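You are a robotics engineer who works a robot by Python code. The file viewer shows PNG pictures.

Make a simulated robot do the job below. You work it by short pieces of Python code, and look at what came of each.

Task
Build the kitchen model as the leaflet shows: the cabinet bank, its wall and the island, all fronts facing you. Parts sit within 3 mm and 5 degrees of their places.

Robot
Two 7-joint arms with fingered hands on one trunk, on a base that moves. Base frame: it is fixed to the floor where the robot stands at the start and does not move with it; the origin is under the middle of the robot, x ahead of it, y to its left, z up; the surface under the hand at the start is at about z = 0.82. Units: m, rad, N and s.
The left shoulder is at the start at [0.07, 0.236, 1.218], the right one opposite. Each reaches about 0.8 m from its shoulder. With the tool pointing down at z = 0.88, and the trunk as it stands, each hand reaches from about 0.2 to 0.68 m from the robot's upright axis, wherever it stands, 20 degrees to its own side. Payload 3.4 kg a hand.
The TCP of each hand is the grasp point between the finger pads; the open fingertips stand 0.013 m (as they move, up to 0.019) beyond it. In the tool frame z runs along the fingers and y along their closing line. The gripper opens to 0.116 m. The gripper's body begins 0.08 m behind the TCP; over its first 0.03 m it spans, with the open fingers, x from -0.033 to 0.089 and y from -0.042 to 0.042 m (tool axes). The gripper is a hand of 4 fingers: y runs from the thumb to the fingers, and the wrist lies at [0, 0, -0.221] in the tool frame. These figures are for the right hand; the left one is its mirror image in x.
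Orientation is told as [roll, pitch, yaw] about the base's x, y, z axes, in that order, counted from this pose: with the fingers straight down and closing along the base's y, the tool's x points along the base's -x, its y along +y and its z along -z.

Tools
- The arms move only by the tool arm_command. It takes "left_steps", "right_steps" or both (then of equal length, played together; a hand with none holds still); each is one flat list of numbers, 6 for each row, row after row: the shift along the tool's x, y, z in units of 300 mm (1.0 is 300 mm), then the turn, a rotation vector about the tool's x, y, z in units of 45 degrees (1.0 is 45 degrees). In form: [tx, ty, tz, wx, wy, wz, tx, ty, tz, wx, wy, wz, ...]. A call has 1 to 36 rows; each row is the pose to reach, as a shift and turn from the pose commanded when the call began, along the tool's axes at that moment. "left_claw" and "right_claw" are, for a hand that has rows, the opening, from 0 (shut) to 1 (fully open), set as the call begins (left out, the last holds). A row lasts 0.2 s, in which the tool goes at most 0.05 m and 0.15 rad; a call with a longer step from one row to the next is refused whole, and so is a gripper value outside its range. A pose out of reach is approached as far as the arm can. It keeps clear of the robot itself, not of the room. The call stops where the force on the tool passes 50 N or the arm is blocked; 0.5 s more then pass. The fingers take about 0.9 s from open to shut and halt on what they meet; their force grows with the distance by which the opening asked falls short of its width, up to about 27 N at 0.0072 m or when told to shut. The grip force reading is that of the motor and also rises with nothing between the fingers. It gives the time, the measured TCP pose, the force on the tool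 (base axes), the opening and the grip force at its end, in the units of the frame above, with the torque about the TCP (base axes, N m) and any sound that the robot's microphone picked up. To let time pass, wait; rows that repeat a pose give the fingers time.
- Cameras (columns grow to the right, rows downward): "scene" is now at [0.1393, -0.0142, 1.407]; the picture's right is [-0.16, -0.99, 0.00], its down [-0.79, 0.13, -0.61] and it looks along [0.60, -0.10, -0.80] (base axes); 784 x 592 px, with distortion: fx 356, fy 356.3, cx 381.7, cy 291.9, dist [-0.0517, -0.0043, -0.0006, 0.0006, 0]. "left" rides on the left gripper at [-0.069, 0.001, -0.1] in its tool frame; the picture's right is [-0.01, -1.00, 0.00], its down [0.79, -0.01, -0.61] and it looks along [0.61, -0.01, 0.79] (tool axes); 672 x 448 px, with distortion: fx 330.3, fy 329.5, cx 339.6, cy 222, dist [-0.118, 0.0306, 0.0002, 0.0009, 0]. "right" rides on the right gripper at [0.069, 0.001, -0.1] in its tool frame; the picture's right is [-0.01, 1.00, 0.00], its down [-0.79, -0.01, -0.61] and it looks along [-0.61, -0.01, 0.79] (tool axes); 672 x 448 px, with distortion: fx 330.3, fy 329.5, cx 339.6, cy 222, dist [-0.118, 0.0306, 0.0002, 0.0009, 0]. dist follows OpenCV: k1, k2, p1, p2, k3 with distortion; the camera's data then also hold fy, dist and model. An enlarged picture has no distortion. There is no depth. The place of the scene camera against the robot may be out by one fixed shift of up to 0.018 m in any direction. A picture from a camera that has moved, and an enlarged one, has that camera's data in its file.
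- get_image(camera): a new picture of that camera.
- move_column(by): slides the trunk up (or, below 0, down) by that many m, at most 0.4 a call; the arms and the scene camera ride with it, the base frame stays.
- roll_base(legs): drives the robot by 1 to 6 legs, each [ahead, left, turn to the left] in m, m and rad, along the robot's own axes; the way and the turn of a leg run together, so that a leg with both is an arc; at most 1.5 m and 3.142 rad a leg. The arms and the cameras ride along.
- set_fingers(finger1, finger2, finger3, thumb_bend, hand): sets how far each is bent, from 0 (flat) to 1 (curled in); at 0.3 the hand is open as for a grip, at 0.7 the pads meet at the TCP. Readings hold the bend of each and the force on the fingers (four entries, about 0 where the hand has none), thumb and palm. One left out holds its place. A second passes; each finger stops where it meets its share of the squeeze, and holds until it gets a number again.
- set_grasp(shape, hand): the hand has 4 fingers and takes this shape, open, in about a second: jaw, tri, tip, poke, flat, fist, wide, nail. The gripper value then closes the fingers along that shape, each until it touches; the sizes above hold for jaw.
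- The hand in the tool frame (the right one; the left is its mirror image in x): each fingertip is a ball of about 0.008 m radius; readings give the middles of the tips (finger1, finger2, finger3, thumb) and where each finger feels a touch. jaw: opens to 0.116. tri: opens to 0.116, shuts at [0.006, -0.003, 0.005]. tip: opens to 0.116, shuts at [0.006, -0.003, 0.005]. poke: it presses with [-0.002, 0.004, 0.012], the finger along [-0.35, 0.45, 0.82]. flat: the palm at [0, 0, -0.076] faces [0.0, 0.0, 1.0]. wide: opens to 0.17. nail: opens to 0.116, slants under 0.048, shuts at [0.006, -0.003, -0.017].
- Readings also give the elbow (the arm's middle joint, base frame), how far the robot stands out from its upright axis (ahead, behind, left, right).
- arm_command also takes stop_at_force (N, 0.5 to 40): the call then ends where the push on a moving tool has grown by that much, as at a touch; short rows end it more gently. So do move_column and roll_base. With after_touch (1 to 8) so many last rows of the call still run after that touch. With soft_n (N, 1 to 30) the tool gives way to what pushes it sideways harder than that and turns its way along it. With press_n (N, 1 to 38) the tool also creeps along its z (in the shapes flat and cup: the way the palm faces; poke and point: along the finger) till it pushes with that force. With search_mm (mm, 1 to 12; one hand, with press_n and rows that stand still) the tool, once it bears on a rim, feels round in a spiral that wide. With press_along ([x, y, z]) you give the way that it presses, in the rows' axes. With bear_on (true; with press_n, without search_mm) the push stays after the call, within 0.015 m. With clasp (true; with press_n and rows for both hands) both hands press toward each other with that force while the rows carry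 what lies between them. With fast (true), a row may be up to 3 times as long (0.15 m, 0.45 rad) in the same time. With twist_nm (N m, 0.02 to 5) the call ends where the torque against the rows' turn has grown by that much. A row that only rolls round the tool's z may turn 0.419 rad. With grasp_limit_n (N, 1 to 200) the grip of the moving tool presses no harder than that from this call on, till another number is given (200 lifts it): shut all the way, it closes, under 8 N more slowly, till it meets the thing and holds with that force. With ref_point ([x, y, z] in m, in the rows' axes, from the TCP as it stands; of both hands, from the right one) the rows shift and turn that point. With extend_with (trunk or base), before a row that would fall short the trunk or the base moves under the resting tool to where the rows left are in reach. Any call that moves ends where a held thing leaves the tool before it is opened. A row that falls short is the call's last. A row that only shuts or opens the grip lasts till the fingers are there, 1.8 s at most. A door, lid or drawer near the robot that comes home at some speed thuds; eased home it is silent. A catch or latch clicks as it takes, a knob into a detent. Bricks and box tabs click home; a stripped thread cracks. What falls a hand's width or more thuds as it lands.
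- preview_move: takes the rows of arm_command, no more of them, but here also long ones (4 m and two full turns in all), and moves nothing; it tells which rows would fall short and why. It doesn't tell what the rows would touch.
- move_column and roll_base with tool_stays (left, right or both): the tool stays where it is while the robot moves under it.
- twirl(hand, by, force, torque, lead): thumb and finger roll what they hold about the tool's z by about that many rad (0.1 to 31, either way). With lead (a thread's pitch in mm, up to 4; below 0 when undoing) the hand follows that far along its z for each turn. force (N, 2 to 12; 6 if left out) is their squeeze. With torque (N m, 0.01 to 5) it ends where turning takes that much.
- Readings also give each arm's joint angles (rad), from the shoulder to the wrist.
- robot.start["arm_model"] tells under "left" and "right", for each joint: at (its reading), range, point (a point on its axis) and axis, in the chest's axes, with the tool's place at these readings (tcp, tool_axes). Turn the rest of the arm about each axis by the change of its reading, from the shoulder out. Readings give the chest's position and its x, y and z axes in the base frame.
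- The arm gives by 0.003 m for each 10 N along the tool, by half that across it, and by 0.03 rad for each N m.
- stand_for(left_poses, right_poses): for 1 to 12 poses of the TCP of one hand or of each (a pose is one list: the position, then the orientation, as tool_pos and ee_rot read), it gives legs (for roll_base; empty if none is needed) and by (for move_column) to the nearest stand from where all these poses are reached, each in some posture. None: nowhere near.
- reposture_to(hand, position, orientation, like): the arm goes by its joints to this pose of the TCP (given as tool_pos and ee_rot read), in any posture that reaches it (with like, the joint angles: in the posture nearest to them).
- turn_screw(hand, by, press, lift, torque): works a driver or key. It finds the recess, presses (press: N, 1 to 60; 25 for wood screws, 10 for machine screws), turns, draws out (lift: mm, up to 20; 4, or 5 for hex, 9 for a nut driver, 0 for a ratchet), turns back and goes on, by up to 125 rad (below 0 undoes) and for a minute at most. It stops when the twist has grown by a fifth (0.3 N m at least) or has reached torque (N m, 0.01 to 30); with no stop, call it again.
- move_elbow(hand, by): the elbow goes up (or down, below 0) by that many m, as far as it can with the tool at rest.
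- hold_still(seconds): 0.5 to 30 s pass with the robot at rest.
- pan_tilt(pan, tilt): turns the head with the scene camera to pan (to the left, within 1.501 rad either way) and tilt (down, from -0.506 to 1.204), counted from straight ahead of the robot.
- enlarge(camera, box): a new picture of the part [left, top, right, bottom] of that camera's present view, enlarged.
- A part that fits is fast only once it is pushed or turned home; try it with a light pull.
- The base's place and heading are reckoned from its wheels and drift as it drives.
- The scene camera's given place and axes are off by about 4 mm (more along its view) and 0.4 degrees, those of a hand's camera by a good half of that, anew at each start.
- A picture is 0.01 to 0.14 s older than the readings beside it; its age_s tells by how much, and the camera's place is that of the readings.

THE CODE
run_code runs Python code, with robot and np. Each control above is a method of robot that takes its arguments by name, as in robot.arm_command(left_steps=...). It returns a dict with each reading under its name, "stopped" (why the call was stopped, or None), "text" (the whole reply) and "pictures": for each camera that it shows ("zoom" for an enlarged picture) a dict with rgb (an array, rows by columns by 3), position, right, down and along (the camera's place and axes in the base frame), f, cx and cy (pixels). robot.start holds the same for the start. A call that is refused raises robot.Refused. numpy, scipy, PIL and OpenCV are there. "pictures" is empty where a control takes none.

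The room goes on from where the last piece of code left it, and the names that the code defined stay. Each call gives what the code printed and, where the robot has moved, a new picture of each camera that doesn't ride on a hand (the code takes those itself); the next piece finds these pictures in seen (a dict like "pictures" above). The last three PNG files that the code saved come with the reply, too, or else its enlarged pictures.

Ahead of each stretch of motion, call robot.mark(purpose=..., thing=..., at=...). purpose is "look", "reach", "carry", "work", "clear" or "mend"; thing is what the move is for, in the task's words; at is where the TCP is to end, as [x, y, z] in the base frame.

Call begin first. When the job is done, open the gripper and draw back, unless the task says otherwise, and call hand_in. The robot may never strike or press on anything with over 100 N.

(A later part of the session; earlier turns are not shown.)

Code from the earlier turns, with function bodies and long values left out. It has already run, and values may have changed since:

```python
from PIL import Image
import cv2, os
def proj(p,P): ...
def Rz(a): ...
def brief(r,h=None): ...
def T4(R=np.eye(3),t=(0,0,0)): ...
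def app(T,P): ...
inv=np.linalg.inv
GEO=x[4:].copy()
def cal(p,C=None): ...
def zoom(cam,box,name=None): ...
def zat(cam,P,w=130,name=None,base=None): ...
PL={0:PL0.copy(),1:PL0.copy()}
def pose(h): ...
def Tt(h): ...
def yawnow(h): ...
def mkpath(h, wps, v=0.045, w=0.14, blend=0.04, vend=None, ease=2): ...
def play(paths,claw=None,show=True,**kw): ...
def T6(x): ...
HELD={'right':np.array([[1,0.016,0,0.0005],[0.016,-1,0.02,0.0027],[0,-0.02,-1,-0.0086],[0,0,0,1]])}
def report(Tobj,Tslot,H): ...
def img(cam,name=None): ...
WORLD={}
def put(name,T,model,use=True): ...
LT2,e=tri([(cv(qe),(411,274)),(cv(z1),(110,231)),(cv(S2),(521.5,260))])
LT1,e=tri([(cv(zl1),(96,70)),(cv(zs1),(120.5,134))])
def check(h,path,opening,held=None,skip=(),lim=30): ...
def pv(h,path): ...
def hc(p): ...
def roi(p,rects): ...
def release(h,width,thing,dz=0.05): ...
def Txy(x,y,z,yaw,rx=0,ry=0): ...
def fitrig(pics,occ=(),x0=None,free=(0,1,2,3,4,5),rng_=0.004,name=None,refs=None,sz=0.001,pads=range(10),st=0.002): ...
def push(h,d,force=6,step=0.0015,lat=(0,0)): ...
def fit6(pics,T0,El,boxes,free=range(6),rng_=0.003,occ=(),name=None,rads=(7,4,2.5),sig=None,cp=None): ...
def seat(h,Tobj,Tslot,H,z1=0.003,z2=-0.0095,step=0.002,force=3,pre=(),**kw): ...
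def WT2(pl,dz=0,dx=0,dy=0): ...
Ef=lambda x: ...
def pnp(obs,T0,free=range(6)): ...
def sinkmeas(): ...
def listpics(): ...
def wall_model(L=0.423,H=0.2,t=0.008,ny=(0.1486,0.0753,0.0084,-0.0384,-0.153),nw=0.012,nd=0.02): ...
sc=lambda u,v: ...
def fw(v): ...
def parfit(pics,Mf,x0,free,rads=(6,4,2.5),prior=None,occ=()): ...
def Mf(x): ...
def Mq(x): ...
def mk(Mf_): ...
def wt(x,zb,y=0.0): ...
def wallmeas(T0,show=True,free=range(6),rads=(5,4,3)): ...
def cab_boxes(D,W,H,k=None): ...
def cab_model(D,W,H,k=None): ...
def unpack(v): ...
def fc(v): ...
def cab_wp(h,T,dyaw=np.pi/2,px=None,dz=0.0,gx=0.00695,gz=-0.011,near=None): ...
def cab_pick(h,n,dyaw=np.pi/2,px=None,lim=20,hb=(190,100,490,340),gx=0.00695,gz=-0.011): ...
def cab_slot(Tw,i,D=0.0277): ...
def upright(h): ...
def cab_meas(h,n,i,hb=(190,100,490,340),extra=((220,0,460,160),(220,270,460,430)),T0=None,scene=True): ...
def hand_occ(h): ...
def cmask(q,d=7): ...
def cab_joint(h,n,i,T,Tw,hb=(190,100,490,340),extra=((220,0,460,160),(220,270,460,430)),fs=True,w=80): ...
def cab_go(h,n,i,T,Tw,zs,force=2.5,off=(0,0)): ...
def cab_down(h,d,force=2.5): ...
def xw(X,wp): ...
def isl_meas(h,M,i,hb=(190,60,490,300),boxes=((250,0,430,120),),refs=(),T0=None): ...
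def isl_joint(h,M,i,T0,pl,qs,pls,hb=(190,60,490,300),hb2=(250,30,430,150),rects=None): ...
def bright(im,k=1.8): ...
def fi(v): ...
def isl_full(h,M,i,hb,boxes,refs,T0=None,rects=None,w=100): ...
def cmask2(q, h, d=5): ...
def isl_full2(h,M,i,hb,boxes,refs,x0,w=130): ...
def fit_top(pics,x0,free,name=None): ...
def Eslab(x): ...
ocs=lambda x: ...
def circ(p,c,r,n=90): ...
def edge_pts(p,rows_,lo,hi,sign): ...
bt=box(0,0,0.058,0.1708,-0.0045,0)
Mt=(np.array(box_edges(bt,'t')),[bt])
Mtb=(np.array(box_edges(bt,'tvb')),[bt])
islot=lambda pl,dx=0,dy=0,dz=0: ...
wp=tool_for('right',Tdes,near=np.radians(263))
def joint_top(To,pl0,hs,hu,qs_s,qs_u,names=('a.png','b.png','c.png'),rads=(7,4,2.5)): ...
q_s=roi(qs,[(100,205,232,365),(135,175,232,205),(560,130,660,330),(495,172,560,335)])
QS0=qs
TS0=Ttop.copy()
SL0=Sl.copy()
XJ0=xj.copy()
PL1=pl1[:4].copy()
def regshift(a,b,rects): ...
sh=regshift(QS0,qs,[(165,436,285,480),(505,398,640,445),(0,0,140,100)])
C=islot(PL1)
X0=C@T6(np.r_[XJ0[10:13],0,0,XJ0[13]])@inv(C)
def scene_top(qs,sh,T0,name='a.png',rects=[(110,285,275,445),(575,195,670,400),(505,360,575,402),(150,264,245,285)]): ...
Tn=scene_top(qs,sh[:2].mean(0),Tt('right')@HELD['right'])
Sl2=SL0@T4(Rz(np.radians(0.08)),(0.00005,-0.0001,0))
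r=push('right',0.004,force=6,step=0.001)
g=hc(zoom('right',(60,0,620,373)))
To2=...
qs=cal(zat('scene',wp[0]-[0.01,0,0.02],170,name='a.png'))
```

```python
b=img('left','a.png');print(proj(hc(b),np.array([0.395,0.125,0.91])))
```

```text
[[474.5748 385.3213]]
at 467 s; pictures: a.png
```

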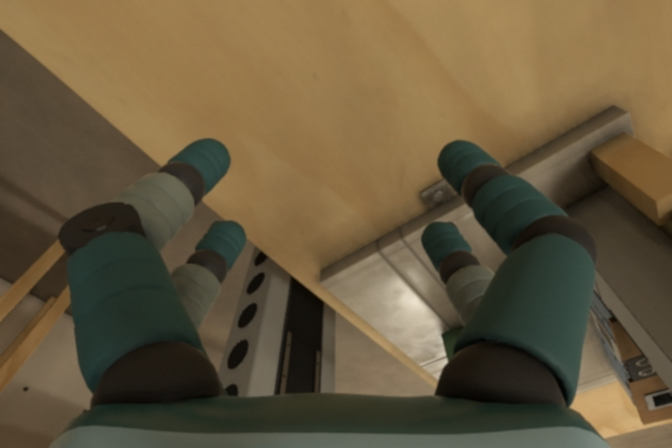

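```python
def mkq(qs,sh,rects):
    q=dict(QS0);q['rgb']=cv2.warpAffine(qs['rgb'],np.float32([[1,0,-sh[0]],[0,1,-sh[1]]]),qs['rgb'].shape[1::-1],flags=cv2.INTER_CUBIC)
    return roi({k:q[k] for k in q if k not in('g','teal')},rects)
# finer scene zooms of both ends
EL=cal(zoom('scene',(300,355,356,397),'a.png'));ER=cal(zoom('scene',(385,345,441,407),'b.png'))
sh=regshift(QS0,qs,[(165,442,285,480),(505,410,640,445),(0,0,140,100)]);print(sh)
q=mkq(qs,sh.mean(0),[(110,300,275,445),(580,210,670,410),(505,370,580,412),(150,276,245,295)])
T=fit6([q],X0@To2,*Mtb,free=(0,1,2,5),rng_=0,rads=(6,4,2.5),name='c.png');report(inv(X0)@T,SL0,0.0116)
T=fit6([q_s],X0@TS0,*Mtb,free=(0,1,2,5),rng_=0,rads=(6,4,2.5));report(inv(X0)@T,SL0,0.0116)
```

```text
[[-1.2682  0.0942]
 [-0.417  -0.2608]
 [-0.5054 -0.2654]]
  n [130] med|r| 0.38 px
  fit6 d(mm) [-0.2   0.65 -1.86] rot(deg) [0.   0.   0.07]
  bottom vs slot (mm) [-0.04  0.23 -6.35] top [-0.03  0.11  5.25] rot [ 0.58  0.04 -0.17]
  n [135] med|r| 0.28 px
  fit6 d(mm) [-0.02 -0.01  0.22] rot(deg) [0.   0.   0.12]
  bottom vs slot (mm) [24.13  1.37  6.69] top [24.22  1.43 18.29] rot [-0.27  0.45  0.4 ]
at 467 s; pictures: a.png, b.png, c.png
```

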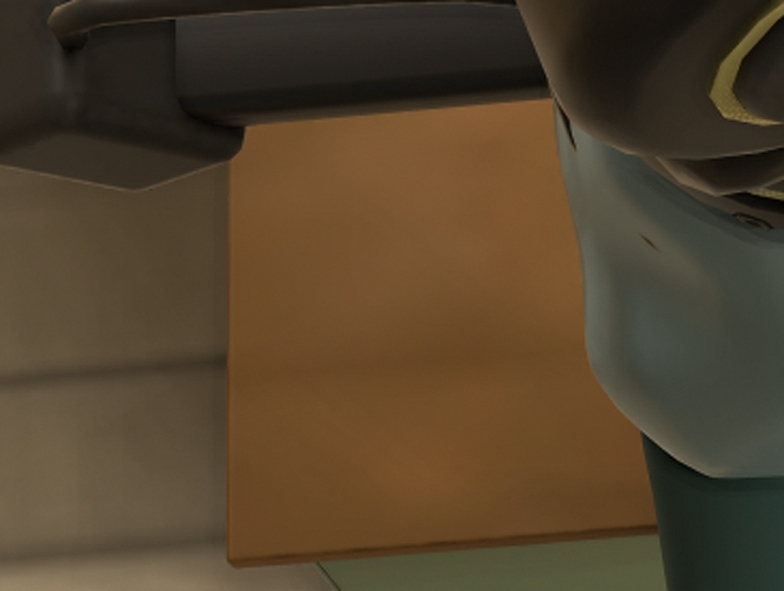

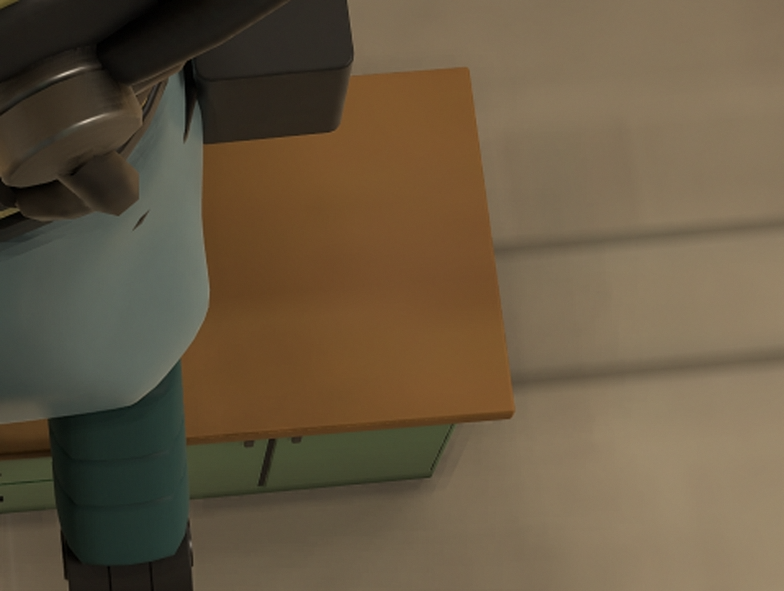

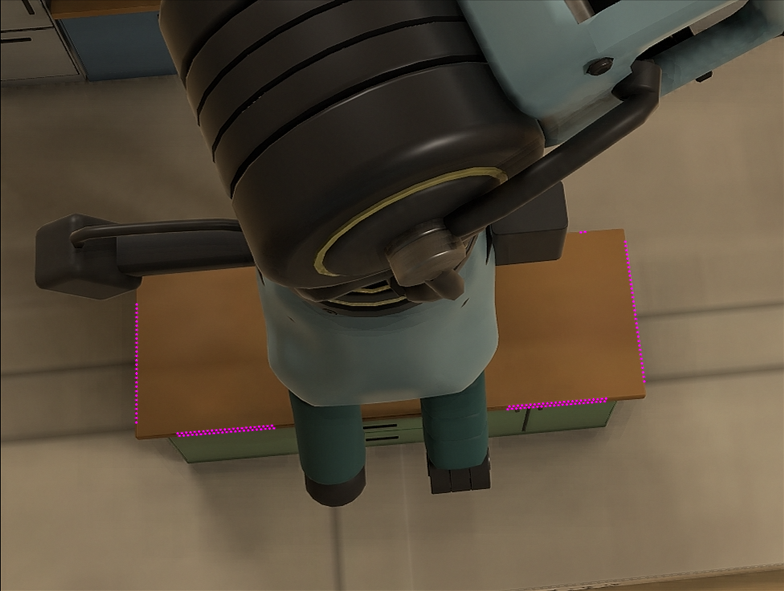

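```python
r=release('right',0.08,'island top');brief(r,'right')
g=hc(zoom('right',(60,0,620,373)))
To3=fit6([roi(g,[(190,0,490,448)])],To2,*Mt,rng_=0,rads=(5,3,2.5),sig=(0.003,0.003,0.002,0.03,0.03,0.03),name='b.png');report(To3,SL0,0.0116);print(inv(Tt('right'))@To3)
HB=hc(zoom('right',(400,0,672,182),'a.png'));HA=hc(img('right'))
pl3=fitrig([roi(HB,[(300,0,672,380)])],[(To3,bt)],x0=PL[10],free=(0,1,2,3),refs=['stove','drA','drB','door','wt1','wt2'],pads=range(7,10),rng_=0.003,sz=0.003,name='a.png')
report(To3,islot(pl3),0.0116)
```

```text
right pos [0.3875 0.0448 0.9158] rot [  0.3  -0.5 -97.1] F [0.5, -0.3, -0.4] open 0.0802 gf 0.1 elb [0.4166, -0.2444, 1.2297] q [1.316, 0.29, -1.957, 2.075, -2.025, 1.318, -1.241]
t 468.5 stopped None base [0.1286, 0.0826, -0.115] chest [0.1287, 0.0833, 1.3072] {'left_mean force': [-0.03, 0.11, 0.07], 'right_mean force': [0.08, -0.1, 0.37], "right joints allow a turn about the tool's z of": [4.887, -1.92]}
  n [185] med|r| 0.05 px
  fit6 d(mm) [ 0.68  0.29 -1.92] rot(deg) [-0.04 -0.01  0.03]
  bottom vs slot (mm) [ 0.84 -0.14 -6.41] top [ 0.85 -0.25  5.19] rot [ 0.53  0.03 -0.21]
[[-0.0159  0.9997 -0.0183  0.0007]
 [ 0.9999  0.016   0.0054  0.0008]
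 [ 0.0057 -0.0182 -0.9998  0.0012]
 [ 0.      0.      0.      1.    ]]
  n [0, 0] med [None, None]
  rig d(mm,mrad) [-3. -3. -0.  0.  0.  0.]
  bottom vs slot (mm) [ 2.06  2.24 -6.9 ] top [2.06 2.13 4.7 ] rot [ 0.53  0.03 -0.69]
at 468 s; pictures: scene, b.png, a.png
```

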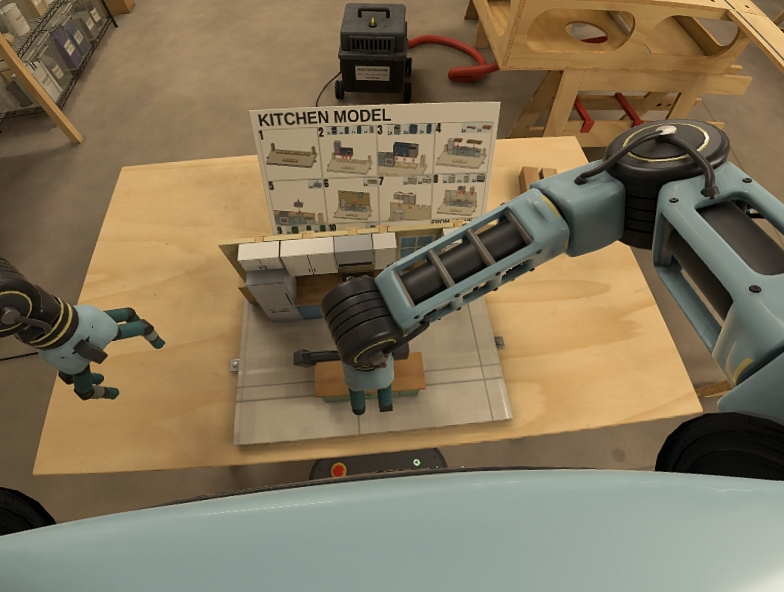

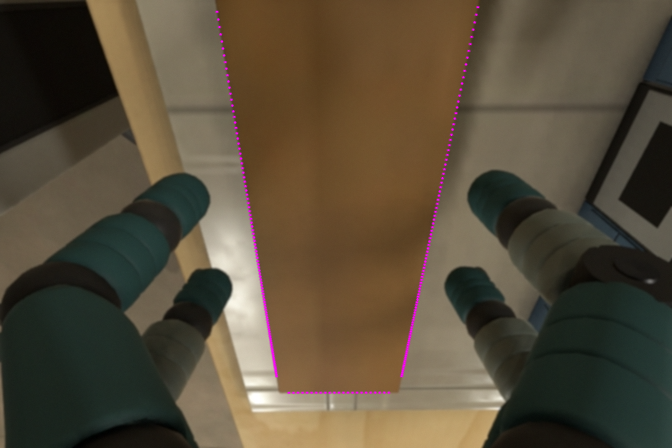

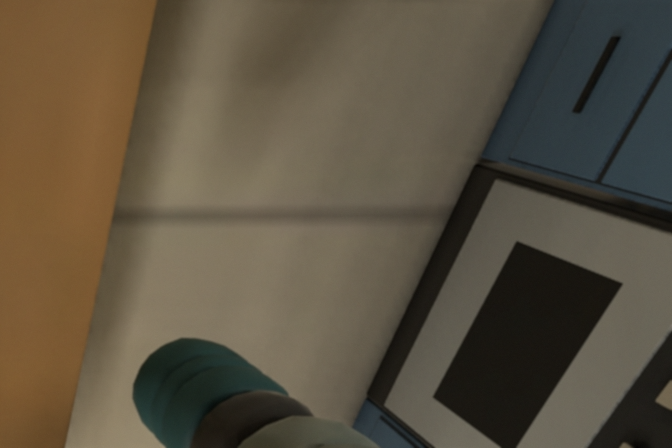

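```python
put('itop',T4(t=(GEO[21],0.0003,0.0637+0.0045)),Mt)
p,_=pose('right')
path=mkpath('right',[(p+[0,0,0.045],yawnow('right')),((0.425,-0.12,0.965),np.radians(225)),((0.42,-0.39,0.96),np.radians(180))],blend=(0.02,0.06))
cl=check('right',path,0.08);ok=pv('right',path)
if ok and min(v[0] for v in cl.values())>7:
    robot.mark(purpose="clear",thing="island top",at=[0.42,-0.39,0.96])
    r=play({'right':path})
    C0=Txy(*PL[10])
    Z1=zat('scene',app(C0,np.array([-0.159,0.0,0.03])),150,name='a.png')
    Z2=zat('scene',app(C0,np.array([0.0,0.0,0.09])),300,name='b.png')
    Z3=zoom('scene',(240,95,510,299),'c.png')
```

```text
clearances {'hand-g3': (16.7, 0), 'hand-g2': (15.0, 0), 'hand-g1': (15.3, 0), 'hand-itop': (9.9, 0)}
  13 rows: every row is in reach
right pos [ 0.421  -0.3913  0.9636] rot [   0.3    0.  -179.9] F [-0.1, 0.5, -0.3] open 0.0802 gf 0.2 elb [0.1384, -0.4344, 1.3026] q [1.391, 1.649, -1.799, 1.993, -1.738, 1.196, -1.314]
t 471.7 stopped None base [0.1286, 0.0826, -0.115] chest [0.128, 0.0823, 1.3069] {"right joints allow a turn about the tool's z of": [4.189, -1.571]}
at 472 s; pictures: scene, a.png, b.png, c.png
```

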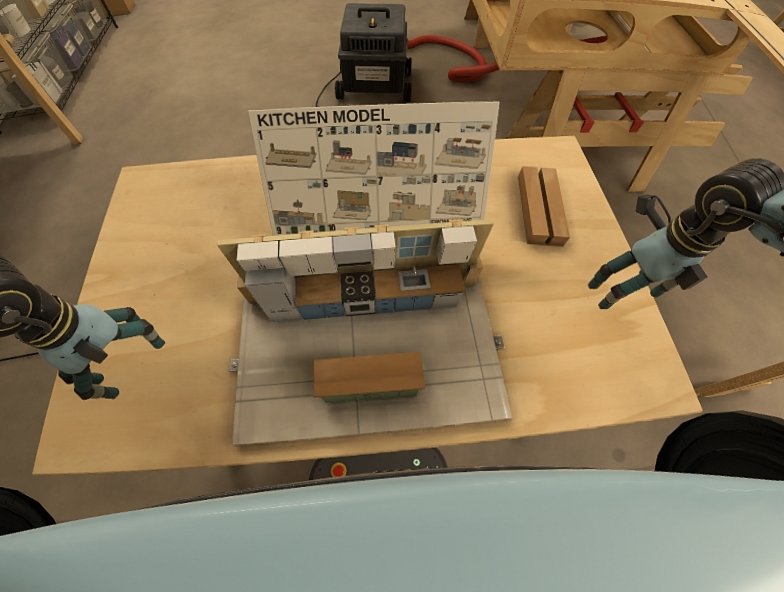

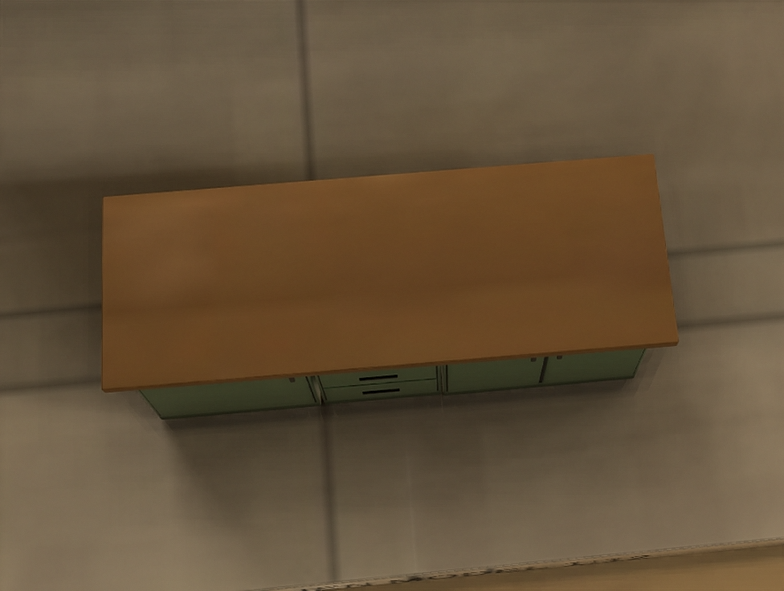

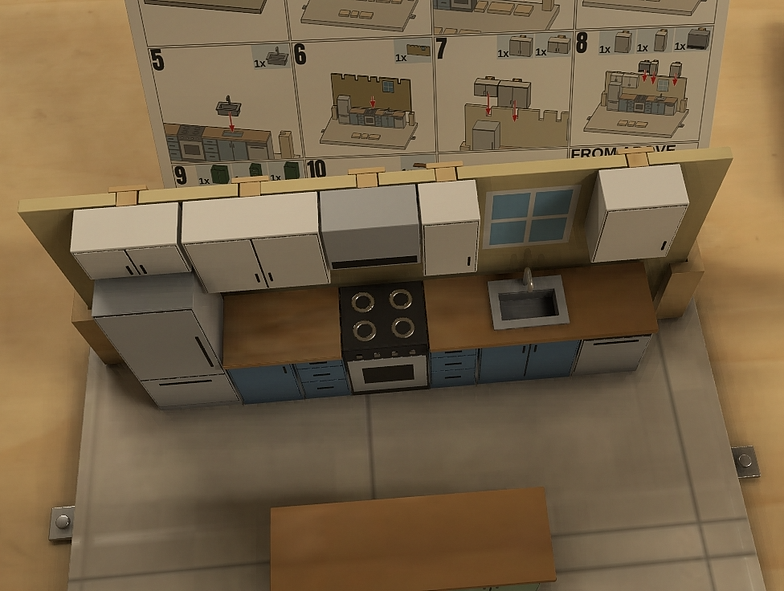

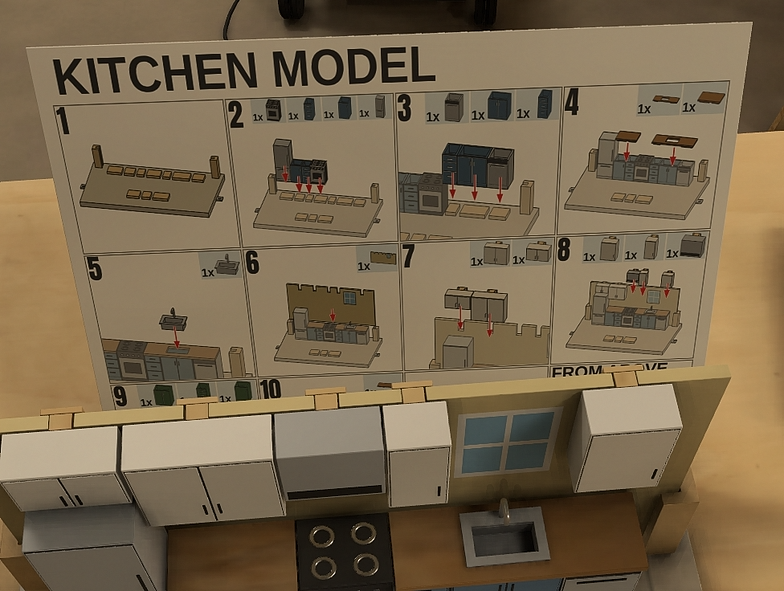

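```python
import os
qa=cal(zat('scene',app(C0,np.array([0.0,0.10,0.09])),170));qb=cal(zat('scene',app(C0,np.array([0.0,-0.10,0.09])),170));qc=cal(Z1)
names=[k for k in WORLD if not k.startswith('post')]
plf=fitrig([qa,qb,qc],[],x0=PL[10],free=(0,1,2,3),refs=names,pads=range(7,10),rng_=0.002,sz=0.002,name=['a.png','b.png'])
for k in names:
    w=WORLD[k];oc=[(Txy(*plf)@WORLD[j]['T'],b) for j in WORLD if j!=k for b in WORLD[j]['B']]
    try:
        T0=Txy(*plf)@w['T'];import io,contextlib
        with contextlib.redirect_stdout(io.StringIO()) as s_:
            T=fit6([qa,qb,qc],T0,w['E'],w['B'],free=(0,1,5),rng_=0,rads=(4,3,2.5),occ=oc,sig=(0.002,0.002,0.002,0.03,0.03,0.02))
        D=inv(T0)@T;print('%-9s'%k,(D[:2,3]*1000).round(1),'yaw %.1f'%np.degrees(np.arctan2(D[1,0],D[0,0])),s_.getvalue().split('\n')[0])
    except Exception as e: print(k,'err',e)
S=cal(img('scene'));print(proj(S,np.array([LT1,LT2])))
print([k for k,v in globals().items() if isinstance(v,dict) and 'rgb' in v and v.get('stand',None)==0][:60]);print(os.listdir('.'))
```

```text
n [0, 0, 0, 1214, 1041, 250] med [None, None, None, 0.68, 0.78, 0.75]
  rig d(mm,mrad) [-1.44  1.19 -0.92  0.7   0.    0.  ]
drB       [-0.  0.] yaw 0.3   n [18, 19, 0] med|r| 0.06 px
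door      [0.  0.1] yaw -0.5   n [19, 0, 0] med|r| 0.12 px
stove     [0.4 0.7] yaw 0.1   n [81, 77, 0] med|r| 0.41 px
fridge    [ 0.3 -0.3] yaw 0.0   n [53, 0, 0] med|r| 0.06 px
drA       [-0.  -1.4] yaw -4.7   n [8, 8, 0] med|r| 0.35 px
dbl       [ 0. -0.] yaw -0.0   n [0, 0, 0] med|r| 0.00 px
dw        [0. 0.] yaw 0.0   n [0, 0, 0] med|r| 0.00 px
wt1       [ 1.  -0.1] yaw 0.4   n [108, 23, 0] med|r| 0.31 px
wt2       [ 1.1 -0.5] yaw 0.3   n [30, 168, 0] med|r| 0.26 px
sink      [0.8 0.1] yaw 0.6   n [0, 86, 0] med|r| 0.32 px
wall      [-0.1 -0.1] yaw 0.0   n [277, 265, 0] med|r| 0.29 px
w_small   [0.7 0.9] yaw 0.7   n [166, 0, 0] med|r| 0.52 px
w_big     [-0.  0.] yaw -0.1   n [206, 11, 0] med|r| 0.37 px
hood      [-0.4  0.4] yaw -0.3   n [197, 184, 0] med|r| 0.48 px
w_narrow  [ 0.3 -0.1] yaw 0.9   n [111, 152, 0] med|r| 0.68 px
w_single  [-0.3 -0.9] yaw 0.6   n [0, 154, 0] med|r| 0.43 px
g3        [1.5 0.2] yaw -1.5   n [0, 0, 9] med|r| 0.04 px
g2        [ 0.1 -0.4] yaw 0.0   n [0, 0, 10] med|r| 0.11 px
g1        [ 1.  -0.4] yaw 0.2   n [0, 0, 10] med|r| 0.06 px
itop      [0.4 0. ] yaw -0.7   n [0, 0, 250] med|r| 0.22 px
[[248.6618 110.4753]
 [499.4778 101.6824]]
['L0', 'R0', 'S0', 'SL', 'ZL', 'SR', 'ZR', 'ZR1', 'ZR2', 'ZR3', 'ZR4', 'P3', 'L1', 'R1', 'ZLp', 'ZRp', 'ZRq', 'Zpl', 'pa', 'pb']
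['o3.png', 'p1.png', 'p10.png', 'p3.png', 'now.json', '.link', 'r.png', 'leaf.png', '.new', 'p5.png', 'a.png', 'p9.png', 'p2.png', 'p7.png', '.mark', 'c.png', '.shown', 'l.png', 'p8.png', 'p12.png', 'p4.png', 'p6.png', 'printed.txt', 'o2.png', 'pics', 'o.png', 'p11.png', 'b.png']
at 472 s; pictures: a.png, b.png
```

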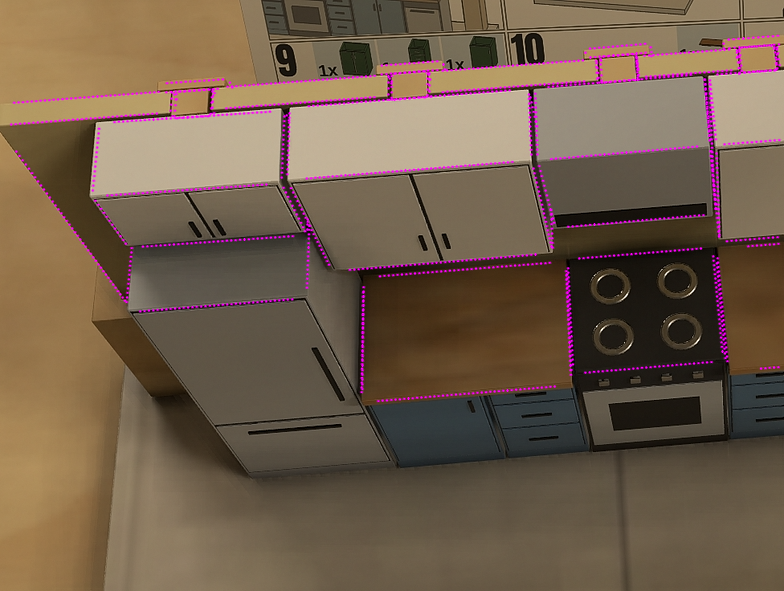

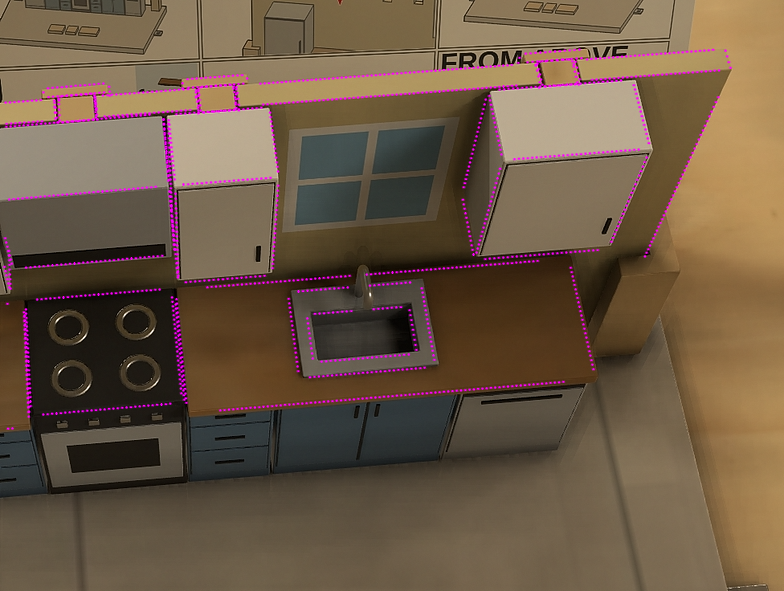

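View /tmp

```text
4.0K	/tmp
```

```python
ims=[Image.open('p%d.png'%i).convert('RGB').resize((700,530)) for i in(9,10,11,12)]
W=Image.new('RGB',(1400,1060))
for i,m in enumerate(ims):W.paste(m,((i%2)*700,(i//2)*530))
W.save('a.png')
Zf=zoom('scene',(335,255,475,360));Image.fromarray(np.clip((Zf['rgb']/255.)**0.7*290,0,255).astype(np.uint8)).save('b.png')
```

```text
at 472 s; pictures: a.png, b.png
```

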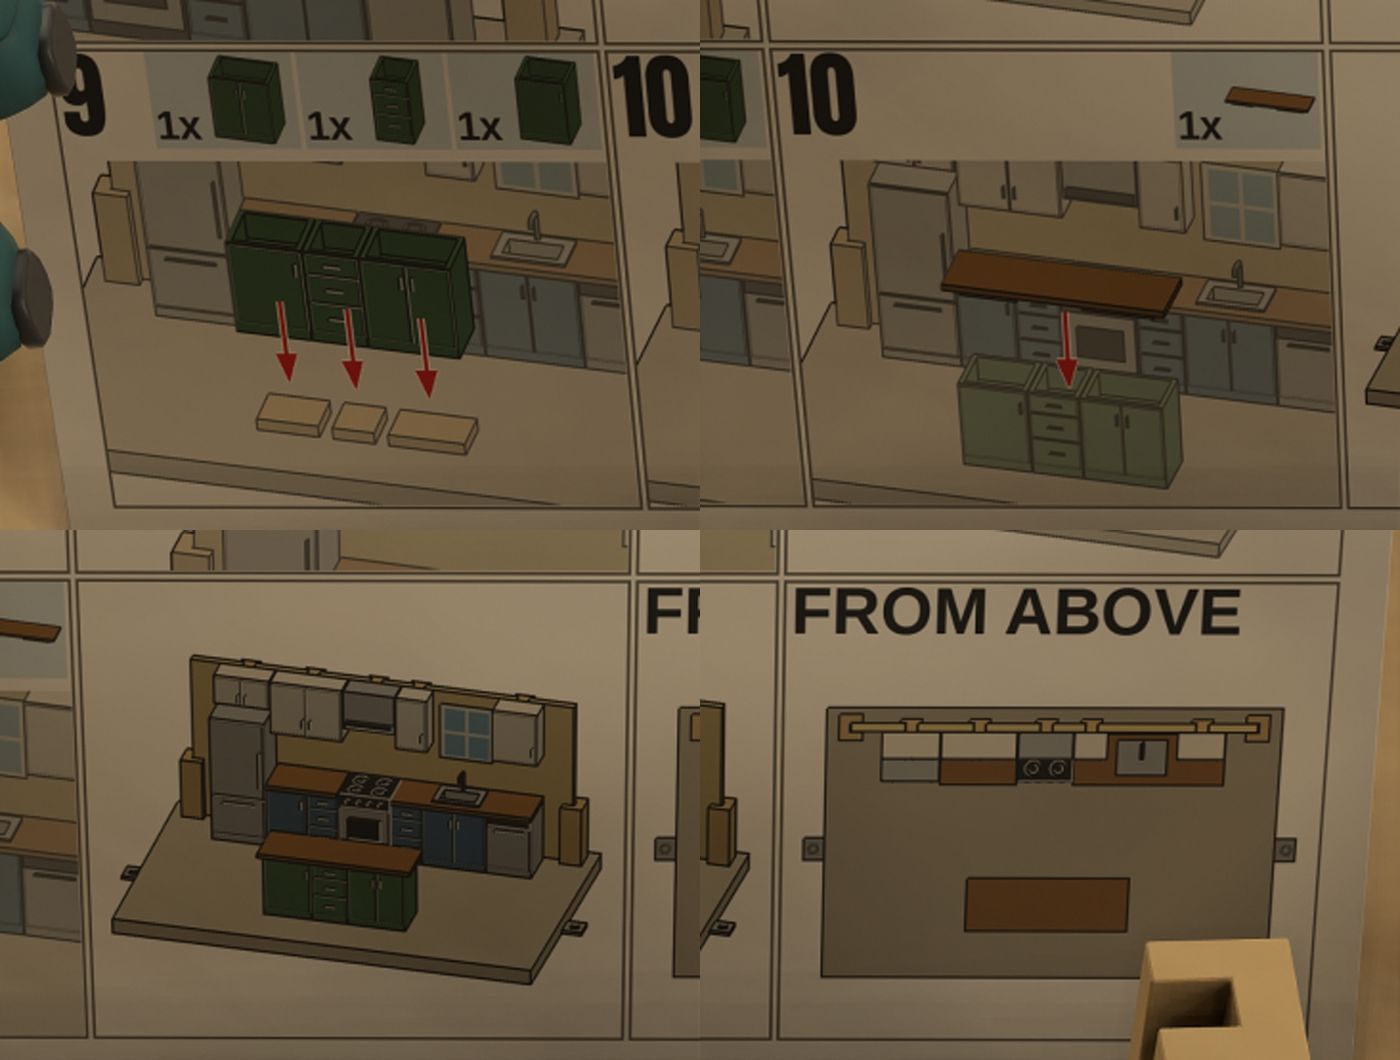

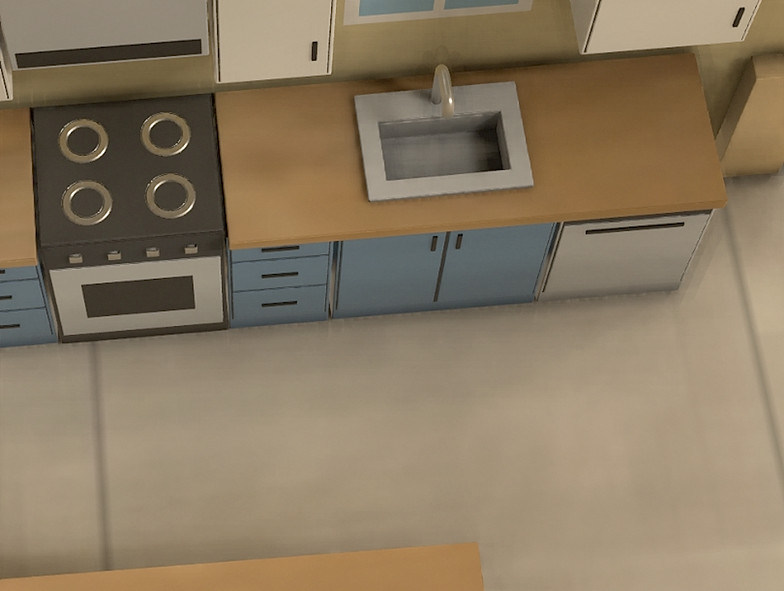

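Request:
hand_in()

```text
Handed in.
```

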